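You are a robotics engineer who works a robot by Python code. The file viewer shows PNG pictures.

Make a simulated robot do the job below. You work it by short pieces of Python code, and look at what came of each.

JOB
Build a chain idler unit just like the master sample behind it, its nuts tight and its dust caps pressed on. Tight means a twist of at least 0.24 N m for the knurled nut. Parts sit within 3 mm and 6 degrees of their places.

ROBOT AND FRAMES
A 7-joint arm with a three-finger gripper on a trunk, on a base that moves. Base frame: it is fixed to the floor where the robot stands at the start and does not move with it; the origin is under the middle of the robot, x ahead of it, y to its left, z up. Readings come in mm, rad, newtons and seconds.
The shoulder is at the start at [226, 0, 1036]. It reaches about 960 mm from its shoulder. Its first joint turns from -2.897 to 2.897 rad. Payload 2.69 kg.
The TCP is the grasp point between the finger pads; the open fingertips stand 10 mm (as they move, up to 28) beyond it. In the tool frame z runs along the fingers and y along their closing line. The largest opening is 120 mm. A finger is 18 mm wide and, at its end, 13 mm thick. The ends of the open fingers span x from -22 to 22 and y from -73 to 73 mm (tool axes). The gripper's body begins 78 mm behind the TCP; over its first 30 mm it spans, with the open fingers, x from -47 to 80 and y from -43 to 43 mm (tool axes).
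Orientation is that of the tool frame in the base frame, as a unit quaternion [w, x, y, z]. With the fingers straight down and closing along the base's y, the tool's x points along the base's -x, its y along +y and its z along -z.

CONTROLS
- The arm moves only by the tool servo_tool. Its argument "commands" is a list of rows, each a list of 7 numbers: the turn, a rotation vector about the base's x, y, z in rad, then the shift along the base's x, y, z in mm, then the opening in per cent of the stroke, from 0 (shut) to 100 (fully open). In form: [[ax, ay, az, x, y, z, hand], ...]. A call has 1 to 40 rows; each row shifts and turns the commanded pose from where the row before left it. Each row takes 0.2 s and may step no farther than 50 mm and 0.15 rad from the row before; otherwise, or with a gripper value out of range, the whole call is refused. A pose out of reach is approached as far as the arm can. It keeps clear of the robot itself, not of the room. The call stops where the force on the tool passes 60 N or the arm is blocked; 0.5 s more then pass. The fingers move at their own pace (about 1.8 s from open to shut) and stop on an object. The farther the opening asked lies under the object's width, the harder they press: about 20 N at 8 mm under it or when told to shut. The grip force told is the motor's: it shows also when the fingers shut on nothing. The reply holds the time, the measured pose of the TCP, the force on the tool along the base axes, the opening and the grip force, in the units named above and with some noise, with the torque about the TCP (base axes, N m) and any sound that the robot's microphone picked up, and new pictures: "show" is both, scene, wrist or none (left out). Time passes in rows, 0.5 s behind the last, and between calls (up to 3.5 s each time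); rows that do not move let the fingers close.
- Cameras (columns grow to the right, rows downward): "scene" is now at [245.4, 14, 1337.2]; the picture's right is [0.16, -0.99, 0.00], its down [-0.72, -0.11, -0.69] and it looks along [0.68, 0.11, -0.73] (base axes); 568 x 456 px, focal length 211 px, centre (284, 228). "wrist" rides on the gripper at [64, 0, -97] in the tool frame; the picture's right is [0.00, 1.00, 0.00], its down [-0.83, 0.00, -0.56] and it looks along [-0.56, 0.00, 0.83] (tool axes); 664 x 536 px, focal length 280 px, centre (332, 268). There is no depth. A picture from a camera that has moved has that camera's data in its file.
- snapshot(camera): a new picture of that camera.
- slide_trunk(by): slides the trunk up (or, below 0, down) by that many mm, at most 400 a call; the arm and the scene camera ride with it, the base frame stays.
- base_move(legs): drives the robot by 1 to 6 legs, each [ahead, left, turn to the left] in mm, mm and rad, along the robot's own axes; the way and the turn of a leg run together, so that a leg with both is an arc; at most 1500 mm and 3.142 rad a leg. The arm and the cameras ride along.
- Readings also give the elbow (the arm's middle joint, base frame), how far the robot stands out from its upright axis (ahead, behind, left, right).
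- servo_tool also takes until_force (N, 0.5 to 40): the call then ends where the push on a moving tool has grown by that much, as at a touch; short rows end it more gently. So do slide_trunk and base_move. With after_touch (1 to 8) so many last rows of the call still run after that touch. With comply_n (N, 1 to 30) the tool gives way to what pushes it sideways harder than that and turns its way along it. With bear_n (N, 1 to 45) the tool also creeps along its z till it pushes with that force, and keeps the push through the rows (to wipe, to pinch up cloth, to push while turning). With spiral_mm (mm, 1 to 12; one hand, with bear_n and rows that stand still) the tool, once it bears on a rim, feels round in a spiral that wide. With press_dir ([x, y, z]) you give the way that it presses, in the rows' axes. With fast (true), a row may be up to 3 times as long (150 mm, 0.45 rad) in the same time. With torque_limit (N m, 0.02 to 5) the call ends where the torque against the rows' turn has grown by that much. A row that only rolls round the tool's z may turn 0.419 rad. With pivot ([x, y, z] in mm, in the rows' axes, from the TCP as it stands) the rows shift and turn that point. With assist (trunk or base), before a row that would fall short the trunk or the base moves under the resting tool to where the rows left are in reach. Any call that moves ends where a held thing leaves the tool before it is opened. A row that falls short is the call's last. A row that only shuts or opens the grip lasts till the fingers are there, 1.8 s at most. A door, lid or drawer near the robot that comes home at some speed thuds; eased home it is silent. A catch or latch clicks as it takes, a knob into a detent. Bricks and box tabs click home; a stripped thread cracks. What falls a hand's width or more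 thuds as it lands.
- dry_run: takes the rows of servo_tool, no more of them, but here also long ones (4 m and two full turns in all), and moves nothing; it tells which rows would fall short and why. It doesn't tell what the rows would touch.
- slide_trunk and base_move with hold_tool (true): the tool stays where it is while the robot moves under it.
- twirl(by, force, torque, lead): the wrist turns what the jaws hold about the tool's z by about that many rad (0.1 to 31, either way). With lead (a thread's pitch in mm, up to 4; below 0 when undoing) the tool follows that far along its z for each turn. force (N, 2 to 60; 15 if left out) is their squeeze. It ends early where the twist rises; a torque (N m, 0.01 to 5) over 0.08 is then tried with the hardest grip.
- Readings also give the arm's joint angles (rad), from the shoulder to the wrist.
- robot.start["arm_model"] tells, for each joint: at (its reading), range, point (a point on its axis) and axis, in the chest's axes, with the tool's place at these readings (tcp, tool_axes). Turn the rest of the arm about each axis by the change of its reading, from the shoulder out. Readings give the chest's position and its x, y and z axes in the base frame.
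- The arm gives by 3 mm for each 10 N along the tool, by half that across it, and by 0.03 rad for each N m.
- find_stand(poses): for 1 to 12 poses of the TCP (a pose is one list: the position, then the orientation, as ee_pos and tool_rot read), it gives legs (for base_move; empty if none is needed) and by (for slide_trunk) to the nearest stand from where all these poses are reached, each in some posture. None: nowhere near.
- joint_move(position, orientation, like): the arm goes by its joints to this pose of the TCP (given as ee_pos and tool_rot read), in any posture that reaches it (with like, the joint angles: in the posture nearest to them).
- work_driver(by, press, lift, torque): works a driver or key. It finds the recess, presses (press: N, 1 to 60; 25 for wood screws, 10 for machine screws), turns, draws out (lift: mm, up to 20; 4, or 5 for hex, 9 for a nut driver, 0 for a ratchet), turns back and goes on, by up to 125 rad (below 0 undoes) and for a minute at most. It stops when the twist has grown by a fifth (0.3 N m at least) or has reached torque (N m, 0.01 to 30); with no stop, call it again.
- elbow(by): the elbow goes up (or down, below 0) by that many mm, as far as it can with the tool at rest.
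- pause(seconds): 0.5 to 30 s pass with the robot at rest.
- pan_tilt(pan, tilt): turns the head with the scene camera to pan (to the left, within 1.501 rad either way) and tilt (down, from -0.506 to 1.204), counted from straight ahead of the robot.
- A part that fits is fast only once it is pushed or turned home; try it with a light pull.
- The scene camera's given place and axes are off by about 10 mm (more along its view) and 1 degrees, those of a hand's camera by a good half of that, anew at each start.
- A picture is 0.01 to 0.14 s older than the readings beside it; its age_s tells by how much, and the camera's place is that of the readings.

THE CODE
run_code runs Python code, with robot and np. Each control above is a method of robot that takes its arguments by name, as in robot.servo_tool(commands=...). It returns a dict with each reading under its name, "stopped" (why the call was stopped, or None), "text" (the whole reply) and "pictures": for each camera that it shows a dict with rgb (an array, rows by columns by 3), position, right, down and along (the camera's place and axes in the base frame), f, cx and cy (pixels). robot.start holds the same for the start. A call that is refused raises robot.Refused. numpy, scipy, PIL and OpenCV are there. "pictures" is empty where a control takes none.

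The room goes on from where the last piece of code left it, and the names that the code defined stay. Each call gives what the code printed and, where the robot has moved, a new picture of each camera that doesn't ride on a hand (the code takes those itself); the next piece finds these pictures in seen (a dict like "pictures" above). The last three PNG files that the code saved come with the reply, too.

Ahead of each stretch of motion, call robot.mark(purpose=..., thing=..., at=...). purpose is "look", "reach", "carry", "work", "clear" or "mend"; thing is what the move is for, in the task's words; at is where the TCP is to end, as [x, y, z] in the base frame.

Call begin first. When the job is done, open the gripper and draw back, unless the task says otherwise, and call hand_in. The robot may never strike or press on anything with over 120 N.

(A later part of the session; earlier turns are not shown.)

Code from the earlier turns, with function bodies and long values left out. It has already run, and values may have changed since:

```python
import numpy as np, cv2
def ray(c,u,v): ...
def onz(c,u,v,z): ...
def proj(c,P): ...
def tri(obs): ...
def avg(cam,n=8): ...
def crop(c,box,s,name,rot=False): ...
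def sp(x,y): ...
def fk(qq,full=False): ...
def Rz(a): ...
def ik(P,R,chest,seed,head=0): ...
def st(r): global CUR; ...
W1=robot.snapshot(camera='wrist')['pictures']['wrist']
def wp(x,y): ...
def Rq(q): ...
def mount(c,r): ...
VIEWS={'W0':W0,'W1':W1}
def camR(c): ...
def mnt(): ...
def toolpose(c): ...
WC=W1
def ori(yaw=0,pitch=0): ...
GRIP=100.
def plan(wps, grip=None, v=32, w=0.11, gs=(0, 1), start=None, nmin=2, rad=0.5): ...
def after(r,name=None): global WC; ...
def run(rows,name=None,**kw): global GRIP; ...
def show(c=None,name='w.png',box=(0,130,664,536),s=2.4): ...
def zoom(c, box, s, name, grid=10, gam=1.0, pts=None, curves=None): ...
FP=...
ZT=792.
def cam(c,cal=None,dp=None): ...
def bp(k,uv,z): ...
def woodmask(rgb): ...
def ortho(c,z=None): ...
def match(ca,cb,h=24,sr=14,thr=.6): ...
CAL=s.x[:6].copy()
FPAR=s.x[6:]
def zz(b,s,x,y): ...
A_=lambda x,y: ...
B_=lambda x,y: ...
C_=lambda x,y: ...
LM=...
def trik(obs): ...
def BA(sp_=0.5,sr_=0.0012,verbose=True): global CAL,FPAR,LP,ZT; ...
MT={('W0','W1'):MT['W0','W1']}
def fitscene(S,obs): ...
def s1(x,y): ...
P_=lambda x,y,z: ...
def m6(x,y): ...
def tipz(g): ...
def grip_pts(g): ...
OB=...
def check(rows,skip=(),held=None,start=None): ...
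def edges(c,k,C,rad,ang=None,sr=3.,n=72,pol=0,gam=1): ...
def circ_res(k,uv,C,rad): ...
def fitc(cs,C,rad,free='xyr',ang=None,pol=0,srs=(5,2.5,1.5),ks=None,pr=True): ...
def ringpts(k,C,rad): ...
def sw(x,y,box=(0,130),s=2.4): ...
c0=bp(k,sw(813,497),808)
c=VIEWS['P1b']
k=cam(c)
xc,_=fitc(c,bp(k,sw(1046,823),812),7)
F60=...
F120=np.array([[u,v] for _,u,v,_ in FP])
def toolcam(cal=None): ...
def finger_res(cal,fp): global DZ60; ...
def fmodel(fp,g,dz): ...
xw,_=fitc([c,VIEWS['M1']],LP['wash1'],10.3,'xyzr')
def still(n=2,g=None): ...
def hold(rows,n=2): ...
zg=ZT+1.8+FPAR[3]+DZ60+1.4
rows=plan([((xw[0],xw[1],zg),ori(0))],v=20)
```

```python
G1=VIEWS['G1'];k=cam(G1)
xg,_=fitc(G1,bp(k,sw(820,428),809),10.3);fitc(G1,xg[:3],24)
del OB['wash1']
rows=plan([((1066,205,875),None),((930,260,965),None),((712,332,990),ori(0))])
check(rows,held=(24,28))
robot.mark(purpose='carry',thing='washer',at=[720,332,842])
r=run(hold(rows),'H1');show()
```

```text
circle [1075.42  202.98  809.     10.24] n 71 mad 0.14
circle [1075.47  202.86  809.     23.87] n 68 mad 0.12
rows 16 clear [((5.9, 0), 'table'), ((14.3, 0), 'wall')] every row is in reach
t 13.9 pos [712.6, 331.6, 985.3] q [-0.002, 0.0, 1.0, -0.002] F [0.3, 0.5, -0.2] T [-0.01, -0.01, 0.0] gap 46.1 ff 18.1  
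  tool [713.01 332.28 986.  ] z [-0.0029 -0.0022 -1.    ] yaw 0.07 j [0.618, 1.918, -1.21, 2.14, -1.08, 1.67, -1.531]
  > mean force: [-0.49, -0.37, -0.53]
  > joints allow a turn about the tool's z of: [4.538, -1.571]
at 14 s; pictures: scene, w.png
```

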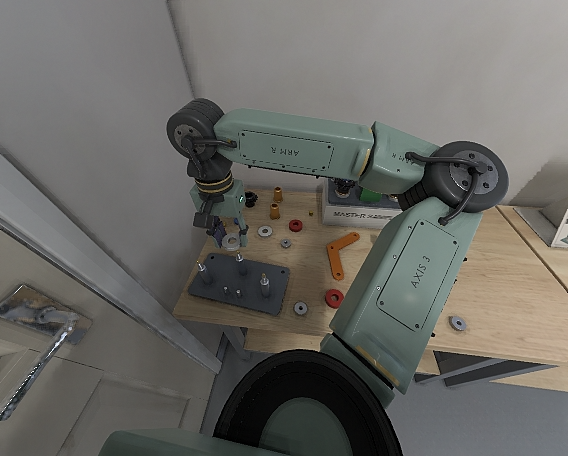

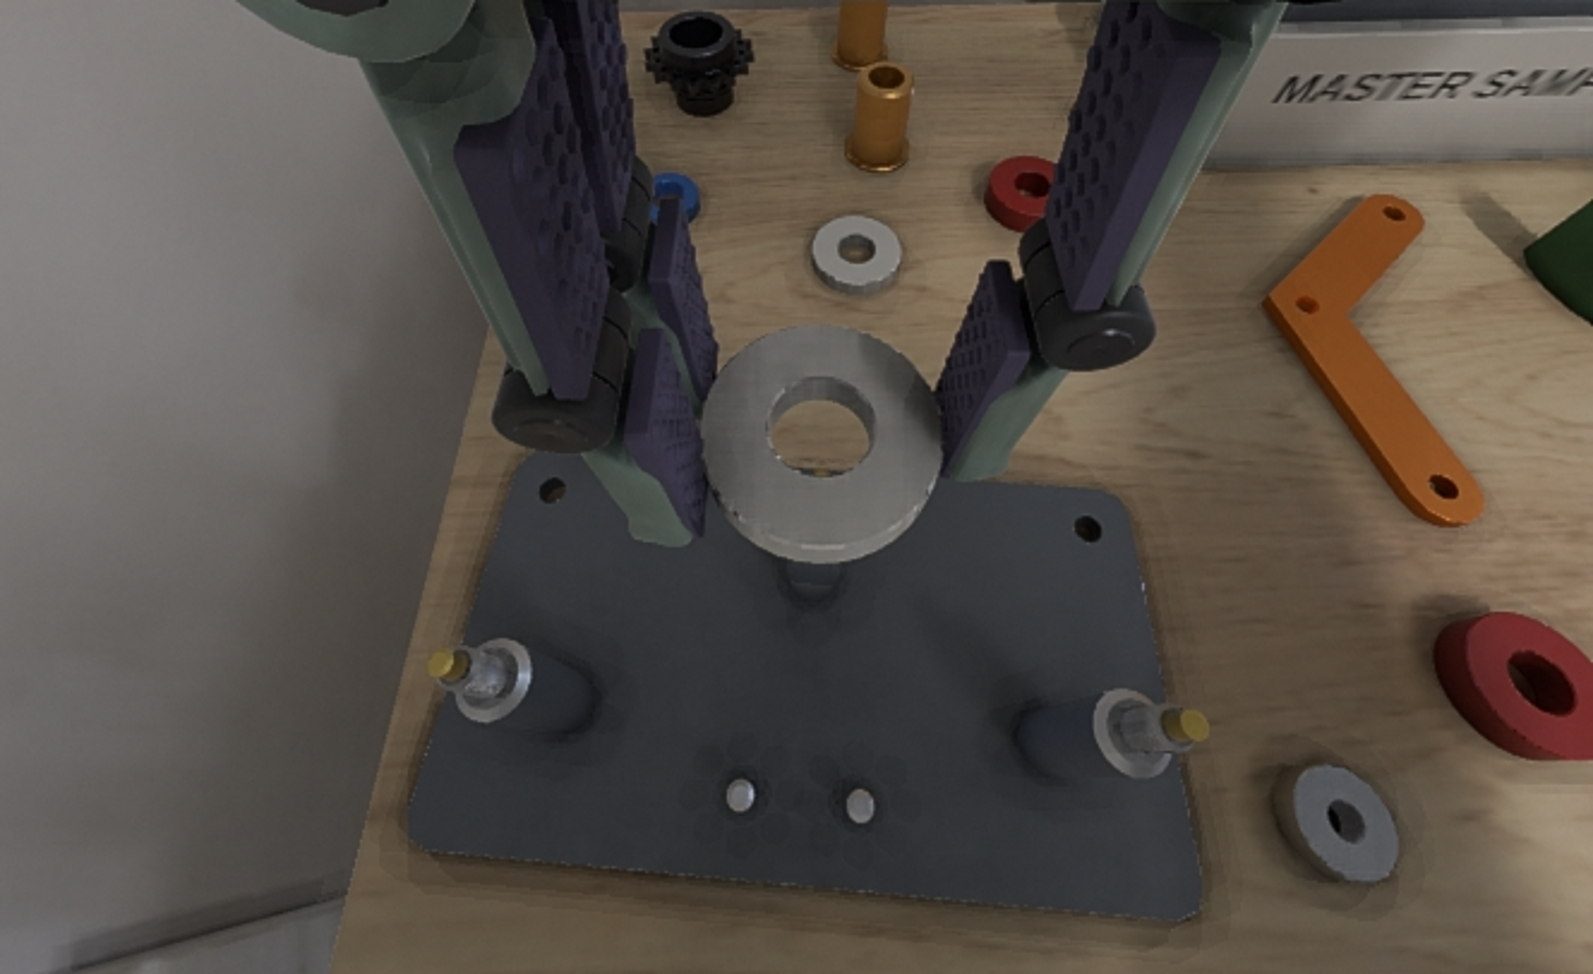

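```python
H1=VIEWS['H1']
zoom(H1,(400,90,500,160),12,'a.png',gam=0.7)
zoom(H1,(150,65,250,130),12,'b.png',gam=0.7)
zoom(W1,(490,100,664,230),8,'w.png',gam=0.7)
```

```text
at 14 s; pictures: a.png, b.png, w.png
```

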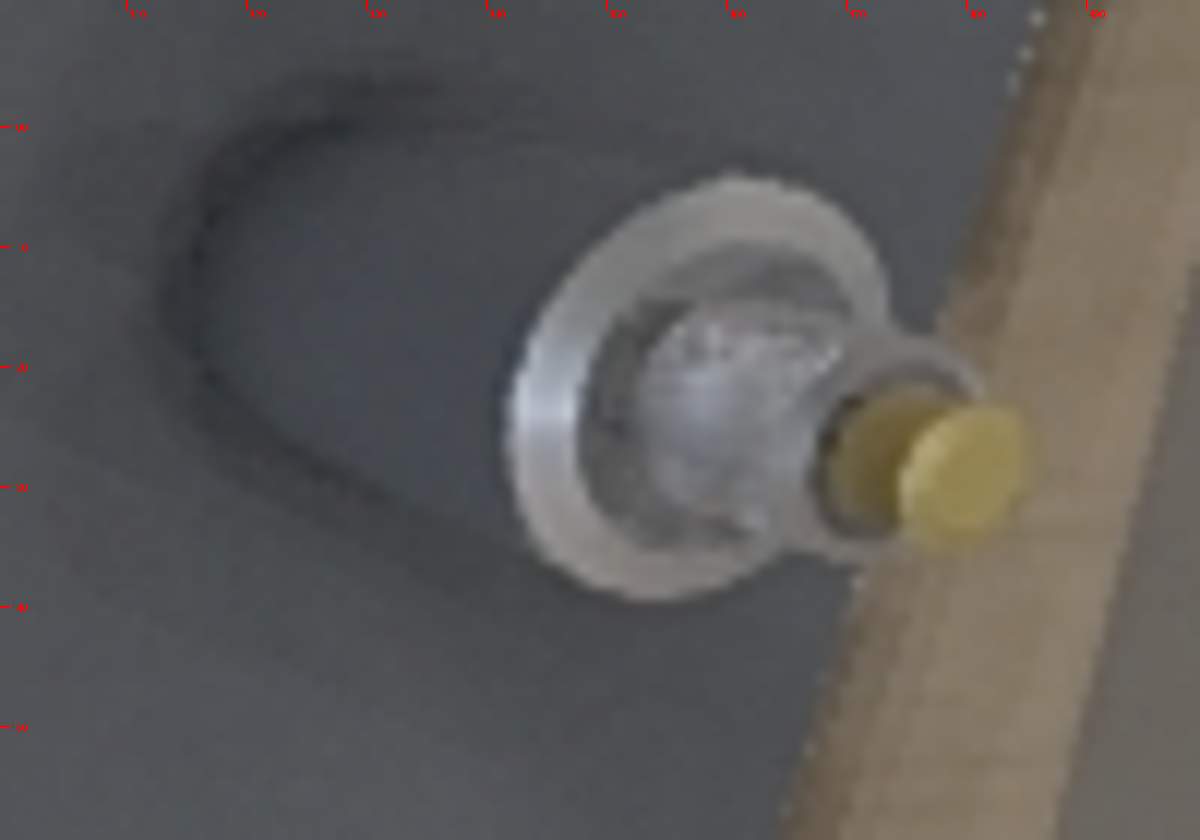

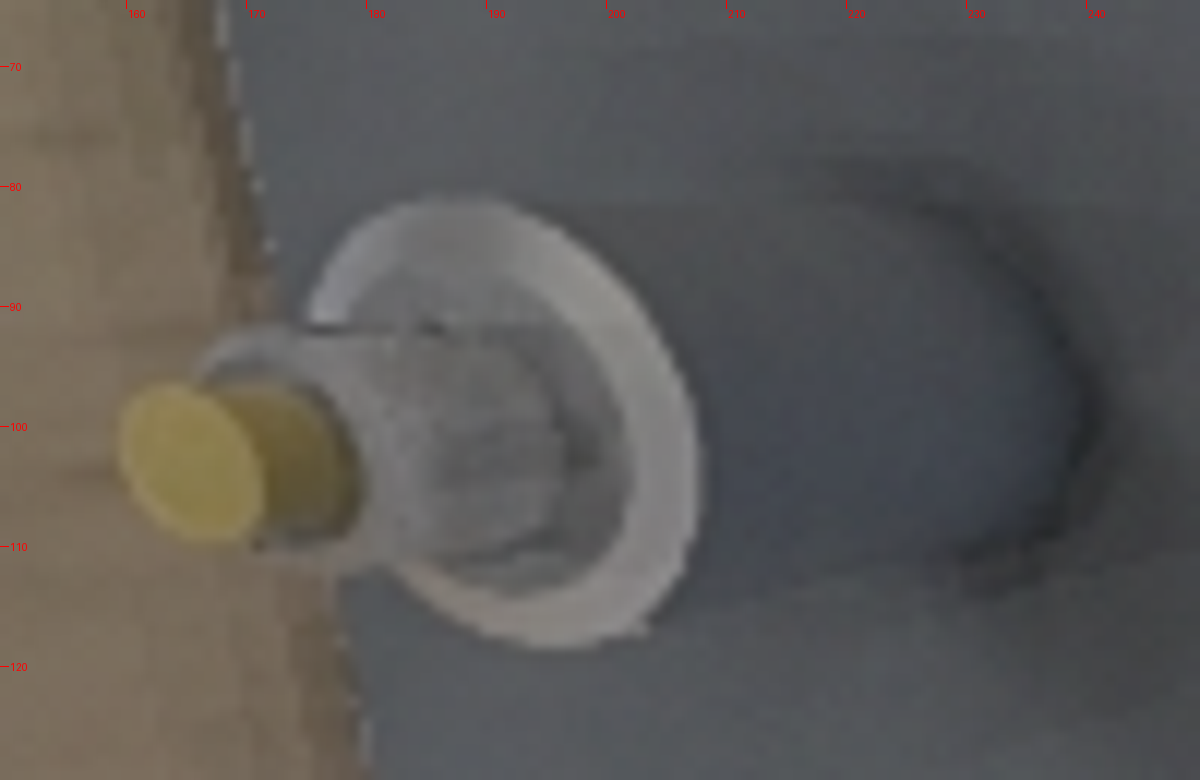

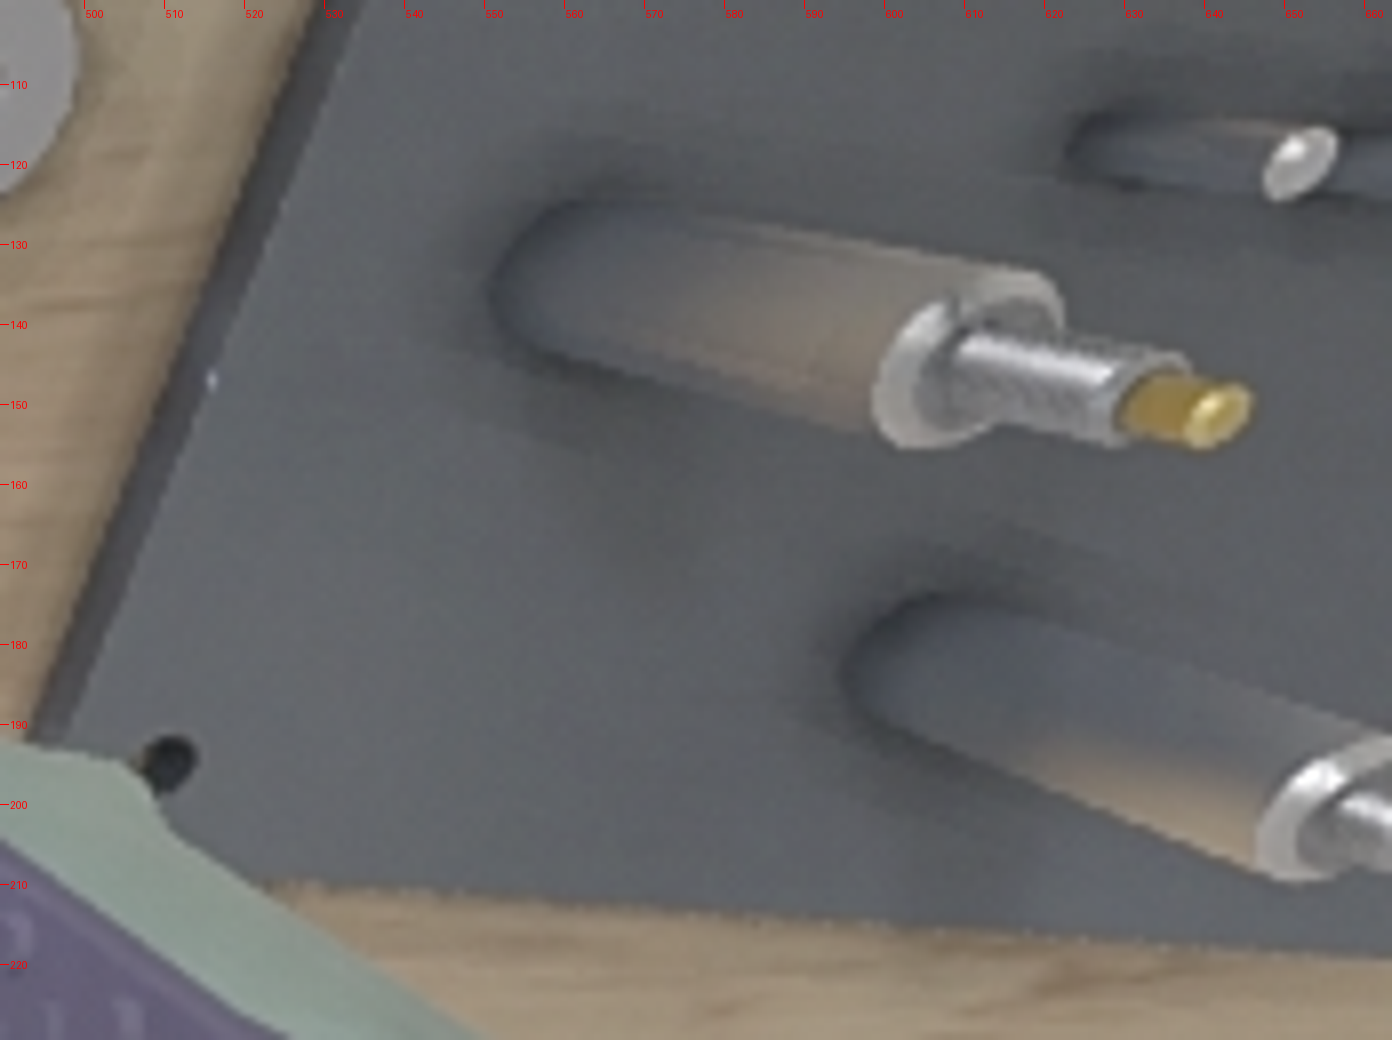

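```python
def cen(vn,uv,z,rad,**kw):
    c=VIEWS[vn];k=cam(c);x,_=fitc(c,bp(k,uv,z),rad,srs=(2.5,1.5,1.2),**kw);return (vn,tuple(proj(k,x[:3])))
w8=lambda x,y:zz((490,100),8,x,y);w2=lambda x,y:(663.5-x/2,535.5-y/2)
LM['tipR']=[('H1',zz((150,65),12,192,462)),('W1',w8(1218,415))]
LM['pinR']=[cen('H1',sw(860,805),840,3.8),('W1',w8(1300,163))]
LM['holeR']=[cen('H1',sw(1087,528),812,4.5),('W1',w8(169,764))]
LM['brA'].append(cen('H1',sw(1394,213),808,5.3))
LM['brB']=[cen('H1',sw(1443,487),808,5.3),cen('W1',w2(554,654),808,5.3)]
LM['brM']=[cen('H1',sw(1307,304),808,5.3),('W1',zz((220,250),6,1033,105))]
LM['nut2']=[cen('H1',sw(1345,820),813,5),cen('W1',w2(359,848),813,5)]
LM['T_knot'].append(('H1',sw(1311,189)))
for a,b in [('W1','H1'),('H1','P1b'),('H1','M1'),('P1b','G1')]:
    m=match(VIEWS[a],VIEWS[b],sr=6);MT[a,b]=m;print(a,b,len(m),np.median(m[:,4:],0) if len(m) else '',m[:,4:].std(0) if len(m) else '')
BA(sp_=0.7,sr_=0.002)
kH=cam(H1);k1=cam(W1)
tR=LP['tipR'];tL=bp(kH,zz((400,90),12,965,472),tR[2]);print(tR,tL)
xs,_=fitc([H1,W1],[tR[0],tR[1],880],10,'xyzr',ang=(170,370),srs=(3,2,1.2))
fitc([H1],[tL[0],tL[1],xs[2]],10,'xyr',ang=(150,390),srs=(3,2,1.2))
print(bp(kH,sw(820,473),tR[2]))
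fitc([W1],[722,333,xs[2]],xs[3],'xy',ang=(190,380),srs=(3,2,1.2))
```

```text
circle [647.37 317.98 840.     4.12] n 72 mad 0.06
circle [739.51 218.12 812.     5.32] n 72 mad 0.06
circle [918.87   3.25 808.     5.35] n 72 mad 0.08
circle [759.67  58.89 808.     5.43] n 72 mad 0.08
circle [758.76  56.6  808.     5.63] n 72 mad 0.09
circle [855.72  77.77 808.     5.25] n 72 mad 0.21
circle [643.09 155.98 813.     5.65] n 71 mad 0.12
circle [641.71 153.65 813.     5.53] n 72 mad 0.14
W1 H1 72 [0.68625946 0.80306224] [0.47395402 0.79144481]
H1 P1b 17 [ 0.39044438 -0.63601542] [0.13432723 0.4416182 ]
H1 M1 20 [ 0.2282369  -1.02368118] [0.41288265 0.94120601]
P1b G1 13 [-0.69138978 -0.1004534 ] [0.10470372 0.29995532]
CAL [ 4.2691  6.952  -0.1311  0.0059 -0.0001  0.001 ] +- [0.205  1.0645 1.5735 0.0013 0.0014 0.0012] ZT 798.89 2.0 [  8.8   8.5  12.6   8.2 -37.1]
G1 [ 0.4049 -0.3132 -0.062  -0.     -0.0003  0.0006]
H1 [-0.4655  0.4047  0.3502 -0.0005 -0.     -0.0017]
M1 [-0.1733 -0.3855 -0.6236 -0.0002  0.0007 -0.0002]
P1b [-0.3427  0.2653 -0.3869 -0.0007  0.0001 -0.0006]
W0 [ 0.4635  0.9234  0.0473  0.0008 -0.0004 -0.0001]
W1 [ 0.1287 -0.8215  0.7313 -0.0003  0.0002  0.0018]
('W0', 'W1') 250 0.19 
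('W1', 'M1') 31 0.65 
('M1', 'P1b') 11 0.42 
('W1', 'H1') 72 0.34 
('H1', 'P1b') 17 0.34 
('H1', 'M1') 20 0.73 
('P1b', 'G1') 13 0.55 
gh1 2 0.02 [853.9 -88.2 854.4]
gh2 2 0.01 [888.3 -77.8 854.6]
gc1 2 0.3 [ 843.5 -101.1  854.3]
gc2 2 0.16 [904.5 -82.8 854.2]
T_gb 2 0.42 [839.5 -87.1 798.7]
brA 3 0.04 [919.5   0.1 806.8]
T_knot 3 0.61 [946.2  30.2 798.5]
cap1 3 0.24 [1007.6  155.1  809.7]
wash1 3 0.13 [1076.4  202.   808.2]
boxFL 2 0.17 [963.1 110.7 886.5]
Mb 2 0.29 [962.   78.1 848.6]
tipR 2 0.0 [664.2 249.6 914.9]
pinR 2 0.06 [647.  318.1 841.3]
holeR 2 0.24 [738.7 217.6 811.6]
brB 2 0.01 [759.3  56.7 806.7]
brM 2 0.11 [855.8  75.6 806.8]
nut2 2 0.02 [642.2 154.3 810.8]
[664.15303488 249.56904725 914.8809463 ] [676.04571258 419.45566917 914.8809463 ]
circle [664.3  249.59 882.3   10.06] n 132 mad 0.09
circle [676.27 419.54 882.3   10.12] n 72 mad 0.07
[722.5242116  331.37692102 914.8809463 ]
circle [720.27 330.99 882.3   10.06] n 70 mad 0.1
at 14 s; pictures: none, as the robot has not moved
```

```python
SH={'R':np.array([664.3,249.6]),'L':np.array([676.2,419.5]),'M':np.array([720.2,331.0])}
for n in SH: OB['sh'+n]=(*SH[n],10,915)
def toolpose(c):
    t,M=mnt();k=cam(c,np.zeros(6));R=np.array([k['right'],k['down'],k['along']]).T@M.T;return k['position']-R@t,R
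def inhand(c,z,rad,free='xyr',c0=(0,0),**kw):
    return fitc(c,[c0[0],c0[1],z],rad,free,ks=[toolcam()],**kw)[0]
print(toolpose(G1)[0],toolpose(H1)[0])
a=inhand(G1,20.3,10.3);inhand(G1,20.3,24);a=inhand(H1,20.3,10.3);inhand(H1,20.3,24)
def target(xy,z,off,R): 
    o=R@np.array([off[0],off[1],0]);return (xy[0]-o[0],xy[1]-o[1],z)
rows=plan([(target(SH['M'],952,a,ori(0)),ori(0)),(target(SH['M'],920,a,ori(0)),None)],v=16)
check(rows,skip=['shM'],held=(24,28))
r=run(hold(rows),'H2');show(box=(220,230,460,420),s=6)
```

```text
[1076.5090638   202.19076766  828.36356049] [712.54174781 332.53189393 986.35114422]
circle [ 0.4   0.41 20.3  10.29] n 71 mad 0.13
circle [ 0.34  0.27 20.3  23.98] n 68 mad 0.11
circle [ 0.23  0.02 20.3  10.63] n 69 mad 0.22
circle [-0.08  0.44 20.3  23.61] n 63 mad 0.18
rows 6 clear [] every row is in reach
t 15.6 pos [720.2, 329.9, 920.2] q [-0.001, 0.0, 1.0, -0.002] F [-0.3, -0.1, -0.7] T [0.0, 0.01, -0.01] gap 46.1 ff 17.6  
  tool [719.59 329.67 920.47] z [-0.0028 -0.0034 -1.    ] yaw -0.05 j [0.62, 1.841, -1.349, 2.208, -1.222, 1.585, -1.52]
  > mean force: [0.17, 0.18, -0.27]
  > joints allow a turn about the tool's z of: [4.538, -1.571]
at 16 s; pictures: scene, w.png
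```

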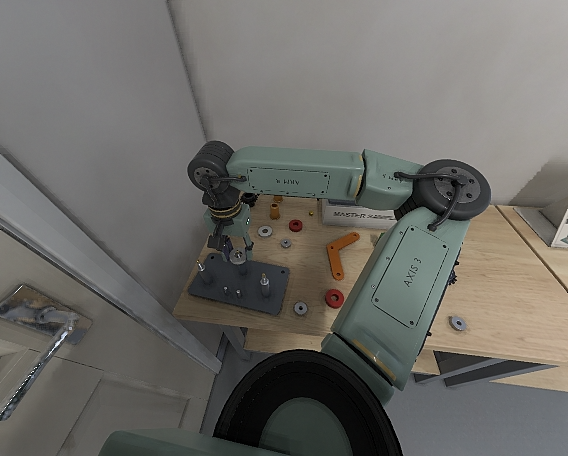

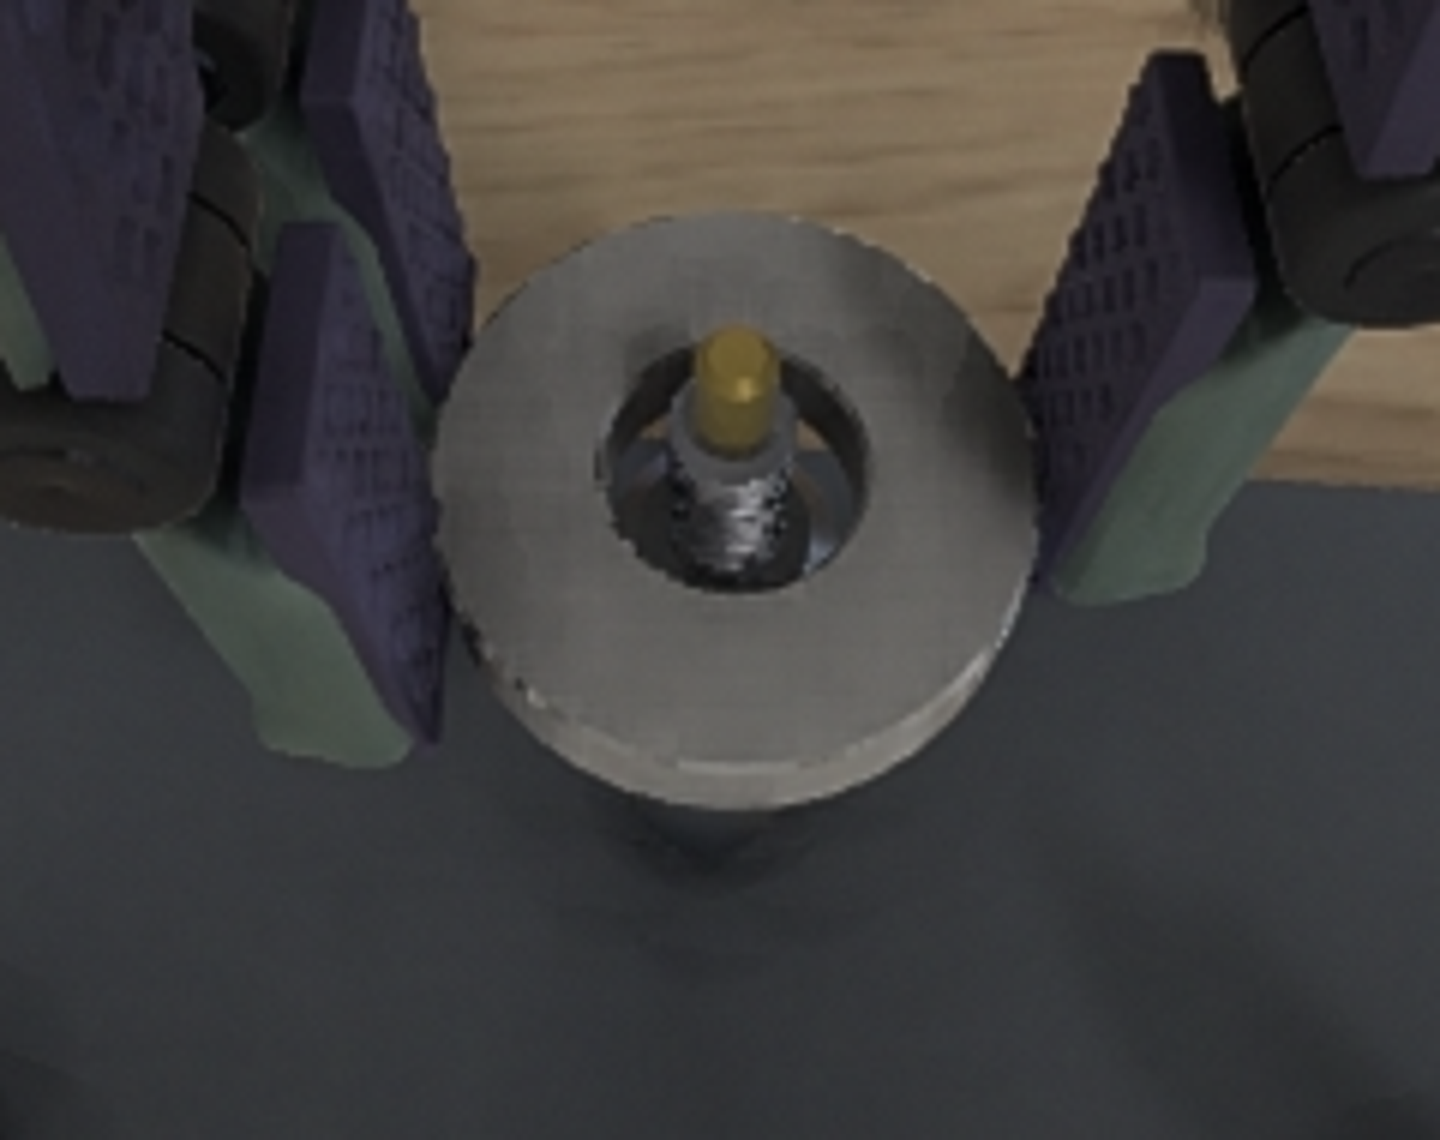

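```python
H2=VIEWS['H2'];kt=toolcam()
P,R=toolpose(H2);print(P)
print(bp(kt,sw(737,356,(220,230),6),P[2]-914.9))
tip=inhand(H2,P[2]-914.9,2.9,srs=(2,1.2,1))
a=inhand(H2,20.3,10.3,ang=(-70,70));a=inhand(H2,20.3,24,ang=(110,250))
print(fitc(H2,[*SH['L'],882.3],10,'xy',ang=(150,390),srs=(3,2,1.2))[0],fitc(H2,[*SH['R'],882.3],10,'xy',ang=(-30,210),srs=(3,2,1.2))[0])
```

```text
[719.58877945 329.67099517 920.471379  ]
[-1.181468    0.55675213  5.571379  ]
circle [-0.63  0.56  5.57  3.05] n 64 mad 0.07
circle [ 0.29  0.25 20.3  10.68] n 70 mad 0.09
circle [ 0.11  0.44 20.3  23.64] n 71 mad 0.29
circle [676.16 418.84 882.3   10.  ] n 72 mad 0.11
circle [663.96 248.71 882.3   10.  ] n 70 mad 0.1
[676.15945081 418.84445437 882.3         10.        ] [663.96281167 248.71481613 882.3         10.        ]
at 16 s; pictures: none, as the robot has not moved
```

```python
def down(dxy,dz,step=8,lead=3.):
    n=max(1,int(np.ceil((dz-lead)/step)));rows=[[0,0,0,float(dxy[0]),float(dxy[1]),-float(lead),GRIP]]
    return rows+[[0,0,0,0,0,-float((dz-lead)/n),GRIP] for _ in range(n)]
r=run(down((0.85,0.25),P[2]-840.5),'I1',until_force=10);show()
```

```text
t 19.2 pos [720.3, 330.1, 840.6] q [0.0, 0.001, 1.0, 0.0] F [3.2, 0.2, 3.7] T [0.09, -0.05, -0.03] gap 46.1 ff 17.9  
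  tool [719.86 329.24 839.92] z [ 0.0015 -0.0004 -1.    ] yaw -0.06 j [0.606, 1.756, -1.538, 2.264, -1.408, 1.48, -1.487]
  > joints allow a turn about the tool's z of: [4.538, -1.396]
at 19 s; pictures: scene, w.png
```

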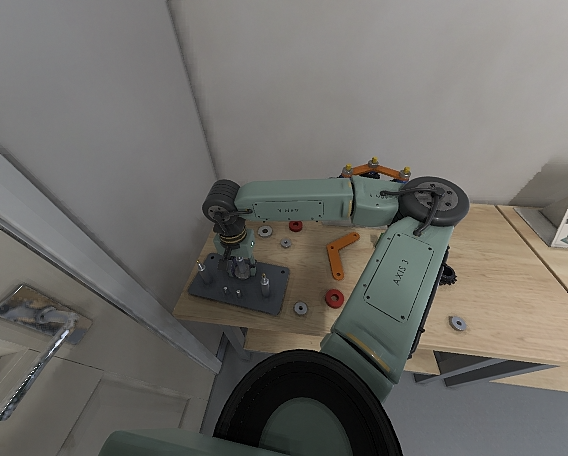

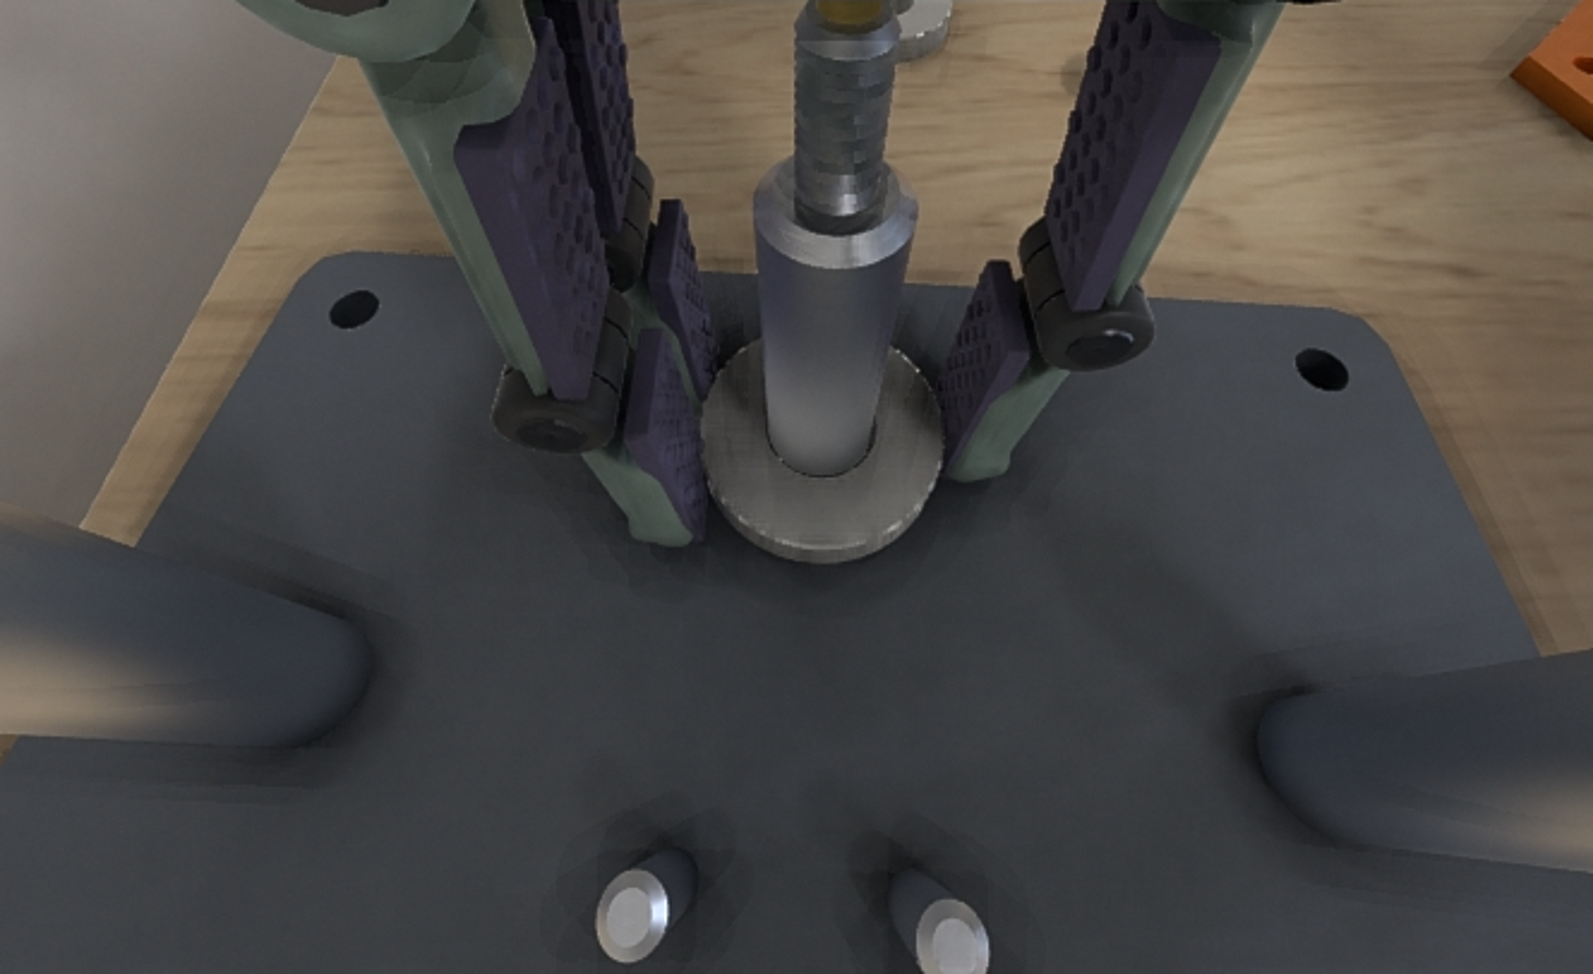

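```python
I1=VIEWS['I1'];kI=cam(I1)
print('pins');fitc(I1,bp(kI,sw(632,915),841.3),2.5,srs=(2,1.2));fitc(I1,bp(kI,sw(632,915),839.8),4,srs=(2,1.2));fitc(I1,bp(kI,sw(952,940),841.3),2.5,srs=(2,1.2))
fitc(I1,bp(kI,sw(354,309),811.3),5.3);fitc(I1,bp(kI,sw(1322,369),811.3),5.3);fitc(H1,bp(kH,sw(552,490),811.3),5.3)
x2,_=fitc(H1,bp(kH,sw(856,248),808.2),10.3,'xy',srs=(2,1.2));fitc(H1,x2[:3],24,'xy',ang=(-80,80),srs=(2,1.2))
OB['wash2']=(x2[0],x2[1],24,808)
P,R=toolpose(WC)
rel=still(1,60);GRIP=50.
rows=plan([((P[0],P[1],940),None),((800,320,950),None),((x2[0],x2[1],875),None),((x2[0],x2[1],829.3),ori(0))])
check(rows,skip=['wash2'])
```

```text
pins
circle [649.11 352.81 841.3    2.5 ] n 71 mad 0.07
circle [649.1  352.8  839.8    4.02] n 72 mad 0.07
circle [647.17 317.14 841.3    2.21] n 43 mad 0.39
circle [753.12 437.97 811.3    5.38] n 72 mad 0.07
circle [737.25 218.25 811.3    5.37] n 72 mad 0.09
circle [754.82 440.86 811.3    5.43] n 72 mad 0.11
circle [891.25 305.3  808.2   10.3 ] n 72 mad 0.09
circle [891.11 305.26 808.2   24.  ] n 72 mad 0.11
rows 13 clear [((6.4, 12), 'table'), ((8.9, 0), 'shM')] every row is in reach
at 19 s; pictures: scene
```

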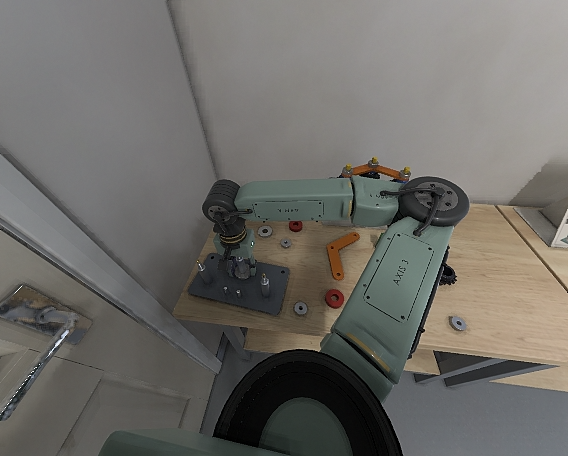

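```python
from scipy.ndimage import map_coordinates
def edgeline(c,p0,p1,n=40,sr=5):
    img=cv2.GaussianBlur(c['rgb'].astype(np.float32),(0,0),0.7);p0=np.array(p0);p1=np.array(p1);t=(p1-p0)/np.linalg.norm(p1-p0);nn=np.array([t[1],-t[0]]);s=np.arange(-sr,sr+.01,.1);out=[]
    for a in np.linspace(0,1,n):
        q=p0+(p1-p0)*a+nn*s[:,None]
        v=np.mean([np.stack([map_coordinates(img[...,ch],[q[:,1]+t[1]*j,q[:,0]+t[0]*j],order=3,mode='nearest') for ch in range(3)],-1) for j in (-1,0,1)],0)
        g=np.linalg.norm(v[10:]-v[:-10],axis=1);out.append(q[5+g.argmax()])
    return np.array(out)
def bend(E):
    m=E.mean(0);_,_,Vt=np.linalg.svd(E-m);a=(E-m)@Vt[0];b=(E-m)@Vt[1];c=np.polyfit(a,b,2);return (c[0]*((a.max()-a.min())/2)**2).round(2),np.std(b-np.polyval(c,a)).round(2)
print(bend(edgeline(H1,sw(450,853),sw(1160,919),n=20)))
print(bend(edgeline(W1,w2(10,970),w2(1320,900),n=20)))
print(bend(edgeline(VIEWS['P1b'],sw(15,352),sw(330,338),n=10)))
for nm in ('H1','H2','I1'):
    c=VIEWS[nm];k=cam(c);print(nm,k['position'].round(1),k['along'].round(4))
    a=fitc(c,[754,439.5,811.3],5.3,srs=(5,2,1.2))[0];b=fitc(c,[738,218,811.3],5.3,srs=(5,2,1.2))[0];print(np.linalg.norm(a[:2]-b[:2]))
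```

```text
(np.float64(-0.29), np.float64(1.52))
(np.float64(0.31), np.float64(0.94))
(np.float64(-0.37), np.float64(0.23))
H1 [ 655.4  337.9 1086.2] [ 0.5492 -0.001  -0.8357]
circle [754.82 440.86 811.3    5.43] n 72 mad 0.11
circle [739.15 217.45 811.3    5.34] n 72 mad 0.06
223.95641256132274
H2 [ 662.4  335.1 1020.3] [ 0.5492 -0.0017 -0.8357]
circle [754.84 440.04 811.3    5.34] n 72 mad 0.16
circle [738.8 216.5 811.3   5.4] n 72 mad 0.06
224.12015256178475
I1 [662.2 334.3 939.5] [ 0.5529  0.0007 -0.8332]
circle [753.12 437.97 811.3    5.38] n 72 mad 0.07
circle [737.25 218.25 811.3    5.37] n 72 mad 0.09
220.28897496904185
at 19 s; pictures: none, as the robot has not moved
```

```python
s_=robot.snapshot(camera='wrist');c=s_['pictures']['wrist'];print(s_['text'],c['age_s'],I1['age_s'],c['position'],I1['position'],np.abs(c['rgb'].astype(int)-I1['rgb']).mean())
a=fitc(c,[754,439.5,811.3],5.3,srs=(5,2,1.2))[0];b=fitc(c,[738,218,811.3],5.3,srs=(5,2,1.2))[0];print(np.linalg.norm(a[:2]-b[:2]))
```

```text
taken 0.121 0.121 [656.5 330.  935.5] [656.5 330.  935.5] 3.8904592249595398
circle [753.12 437.96 811.3    5.38] n 72 mad 0.07
circle [737.25 218.25 811.3    5.37] n 72 mad 0.09
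220.2857591886678
at 19 s; pictures: none, as the robot has not moved
```

```python
robot.mark(purpose='clear',thing='washer',at=[720,331,940])
r=run(rel,'I2');c=WC;print(c['position'])
a=fitc(c,[754,439.5,811.3],5.3,srs=(5,2,1.2))[0];b=fitc(c,[738,218,811.3],5.3,srs=(5,2,1.2))[0];print(np.linalg.norm(a[:2]-b[:2]))
zoom(c,(0,200,664,420),2,'w.png',grid=50)
```

```text
t 20.2 pos [720.3, 330.1, 840.6] q [0.0, 0.001, 1.0, 0.0] F [1.0, -0.5, -0.1] T [0.0, -0.02, 0.03] gap 60.4 ff 0.0  
  tool [720.   329.32 839.9 ] z [ 0.0014  0.0003 -1.    ] yaw -0.03 j [0.607, 1.754, -1.538, 2.265, -1.408, 1.478, -1.487]
  > mean force: [0.13, -0.26, -0.05]
  > joints allow a turn about the tool's z of: [4.538, -1.396]
[656.6 329.9 935.4]
circle [753.86 438.65 811.3    5.43] n 72 mad 0.1
circle [738.06 217.09 811.3    5.41] n 72 mad 0.09
222.11962833227625
at 20 s; pictures: scene, w.png
```

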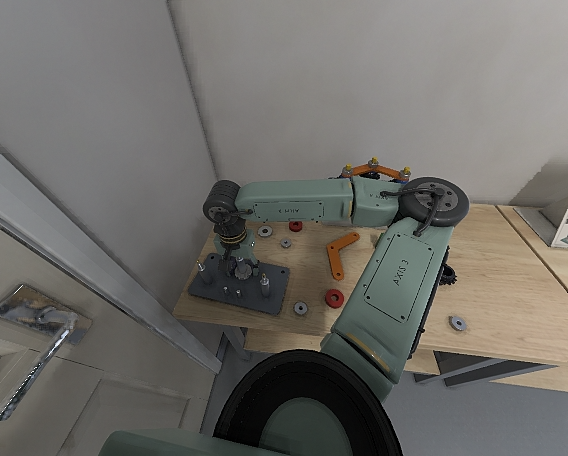

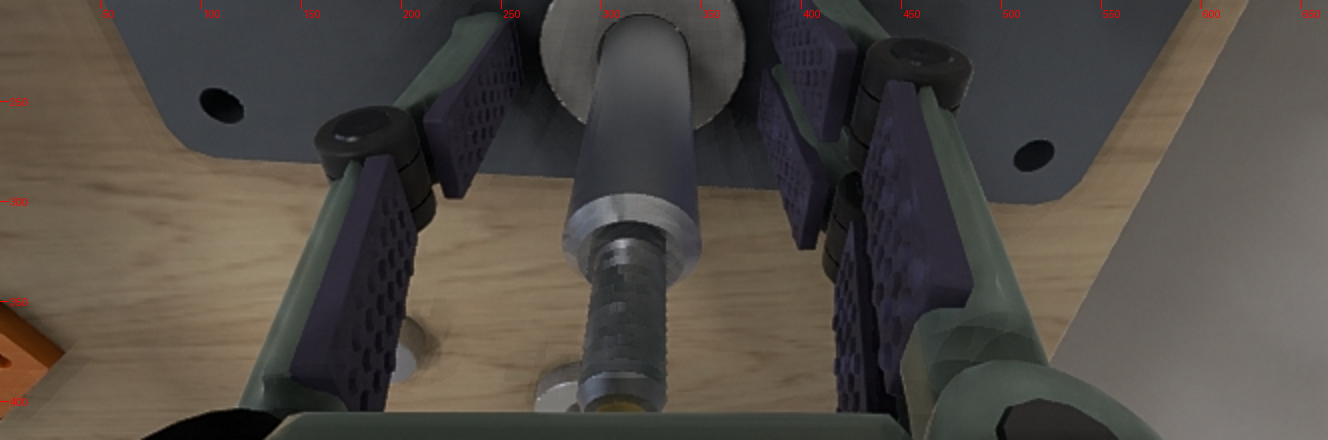

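```python
P,R=toolpose(WC)
rows=plan([((P[0],P[1],940),None),((800,320,950),None),((x2[0],x2[1],875),None),((x2[0],x2[1],829.3),ori(0))])
robot.mark(purpose='reach',thing='washer',at=[891,305,829])
r=run(hold(rows,1)+still(1,36)+still(2,36),'G2');show()
a=inhand(WC,20.0,10.3,'xyz');inhand(WC,20.0,24,'xyz',ang=(100,260))
```

```text
t 24.3 pos [891.1, 306.6, 828.1] q [0.0, 0.001, 1.0, 0.0] F [0.9, 0.2, -0.6] T [0.03, 0.0, 0.0] gap 46.7 ff 19.3  
  tool [890.76 307.13 829.43] z [ 0.0007  0.0009 -1.    ] yaw -0.13 j [0.552, 1.672, -1.585, 1.758, -1.475, 1.539, -1.939]
  > mean force: [-0.1, -0.08, 0.05]
  > joints allow a turn about the tool's z of: [5.061, -1.047]
circle [ 0.28  0.33 20.06 10.3 ] n 72 mad 0.16
circle [-0.1   0.18 20.66 24.  ] n 72 mad 0.12
at 24 s; pictures: scene, w.png
```

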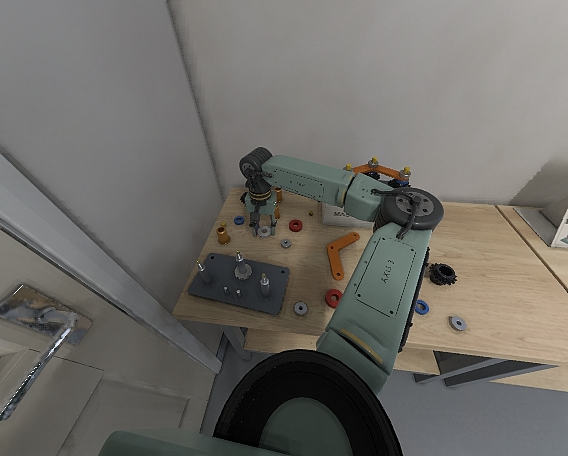

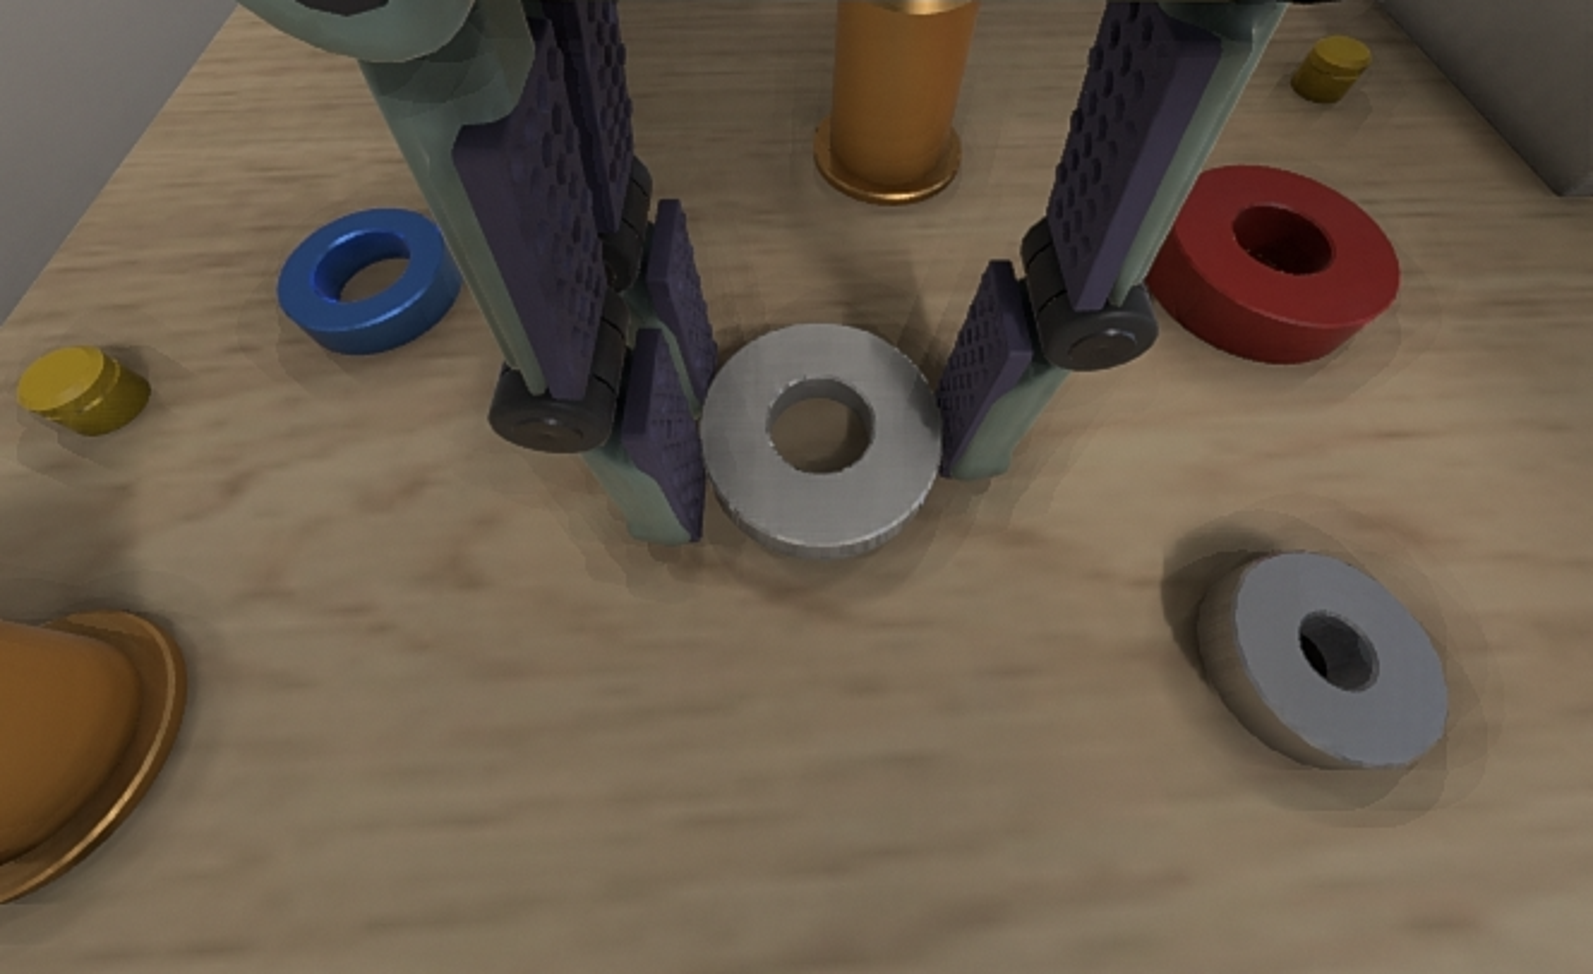

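```python
del OB['wash2']
off=(0.2,0.3)
tg=lambda z:target(SH['L'],z,off,ori(0))
rows=plan([((884,310,880),None),((760,385,972),None),(tg(958),ori(0)),(tg(920),None)])
check(rows,skip=['shL'],held=(24,29))
robot.mark(purpose='carry',thing='washer',at=[676,420,841])
r=run(hold(rows),'H3');show()
def nipple(c,guess=(0,0),zt=914.9):
    P,R=toolpose(c);kt=toolcam();z=P[2]-zt
    # start from the brass blob's far edge
    hsv=cv2.cvtColor(c['rgb'],cv2.COLOR_RGB2HSV);m=((hsv[...,0]>17)&(hsv[...,0]<32)&(hsv[...,1]>125)&(hsv[...,2]>45)).astype(np.uint8)
    p=proj(kt,[guess[0],guess[1],z]);mm=np.zeros_like(m);mm[int(p[1])-22:int(p[1])+22,int(p[0])-20:int(p[0])+20]=1
    n,lab,stt,cen_=cv2.connectedComponentsWithStats(m*mm);j=1+np.argmax(stt[1:,4]);x0,y0,w,h,_=stt[j]
    g=bp(kt,(x0+w/2-.5,y0+h-.5),z)+[2.9,0,0]
    return inhand(c,z+0.3,3.0,'xy',c0=g[:2],ang=(90,270),srs=(2,1.2))
print(nipple(H2),nipple(WC))
inhand(WC,20.3,10.5,'xy',ang=(-70,70));inhand(WC,20.3,23.7,'xy',ang=(110,250))
```

```text
rows 13 clear [((6.1, 0), 'table')] every row is in reach
t 27.4 pos [675.5, 418.3, 918.4] q [0.0, 0.001, 1.0, 0.0] F [-0.4, -0.2, -0.3] T [0.03, -0.02, 0.01] gap 46.7 ff 19.3  
  tool [675.16 418.91 919.33] z [ 0.0003 -0.0007 -1.    ] yaw 0.11 j [0.339, 1.887, -1.398, 2.152, -1.215, 1.538, -1.306]
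  > mean force: [-0.52, 0.36, -0.61]
  > joints allow a turn about the tool's z of: [4.363, -1.745]
circle [-0.72  0.48  5.82  3.  ] n 67 mad 0.07
circle [-2.1   0.39  4.73  3.  ] n 72 mad 0.09
[-0.72469946  0.47795264  5.81781278  3.        ] [-2.09716833  0.38783503  4.73056738  3.        ]
circle [ 0.07  0.24 20.3  10.5 ] n 71 mad 0.24
circle [-0.46  0.22 20.3  23.7 ] n 72 mad 0.17
at 27 s; pictures: scene, w.png
```

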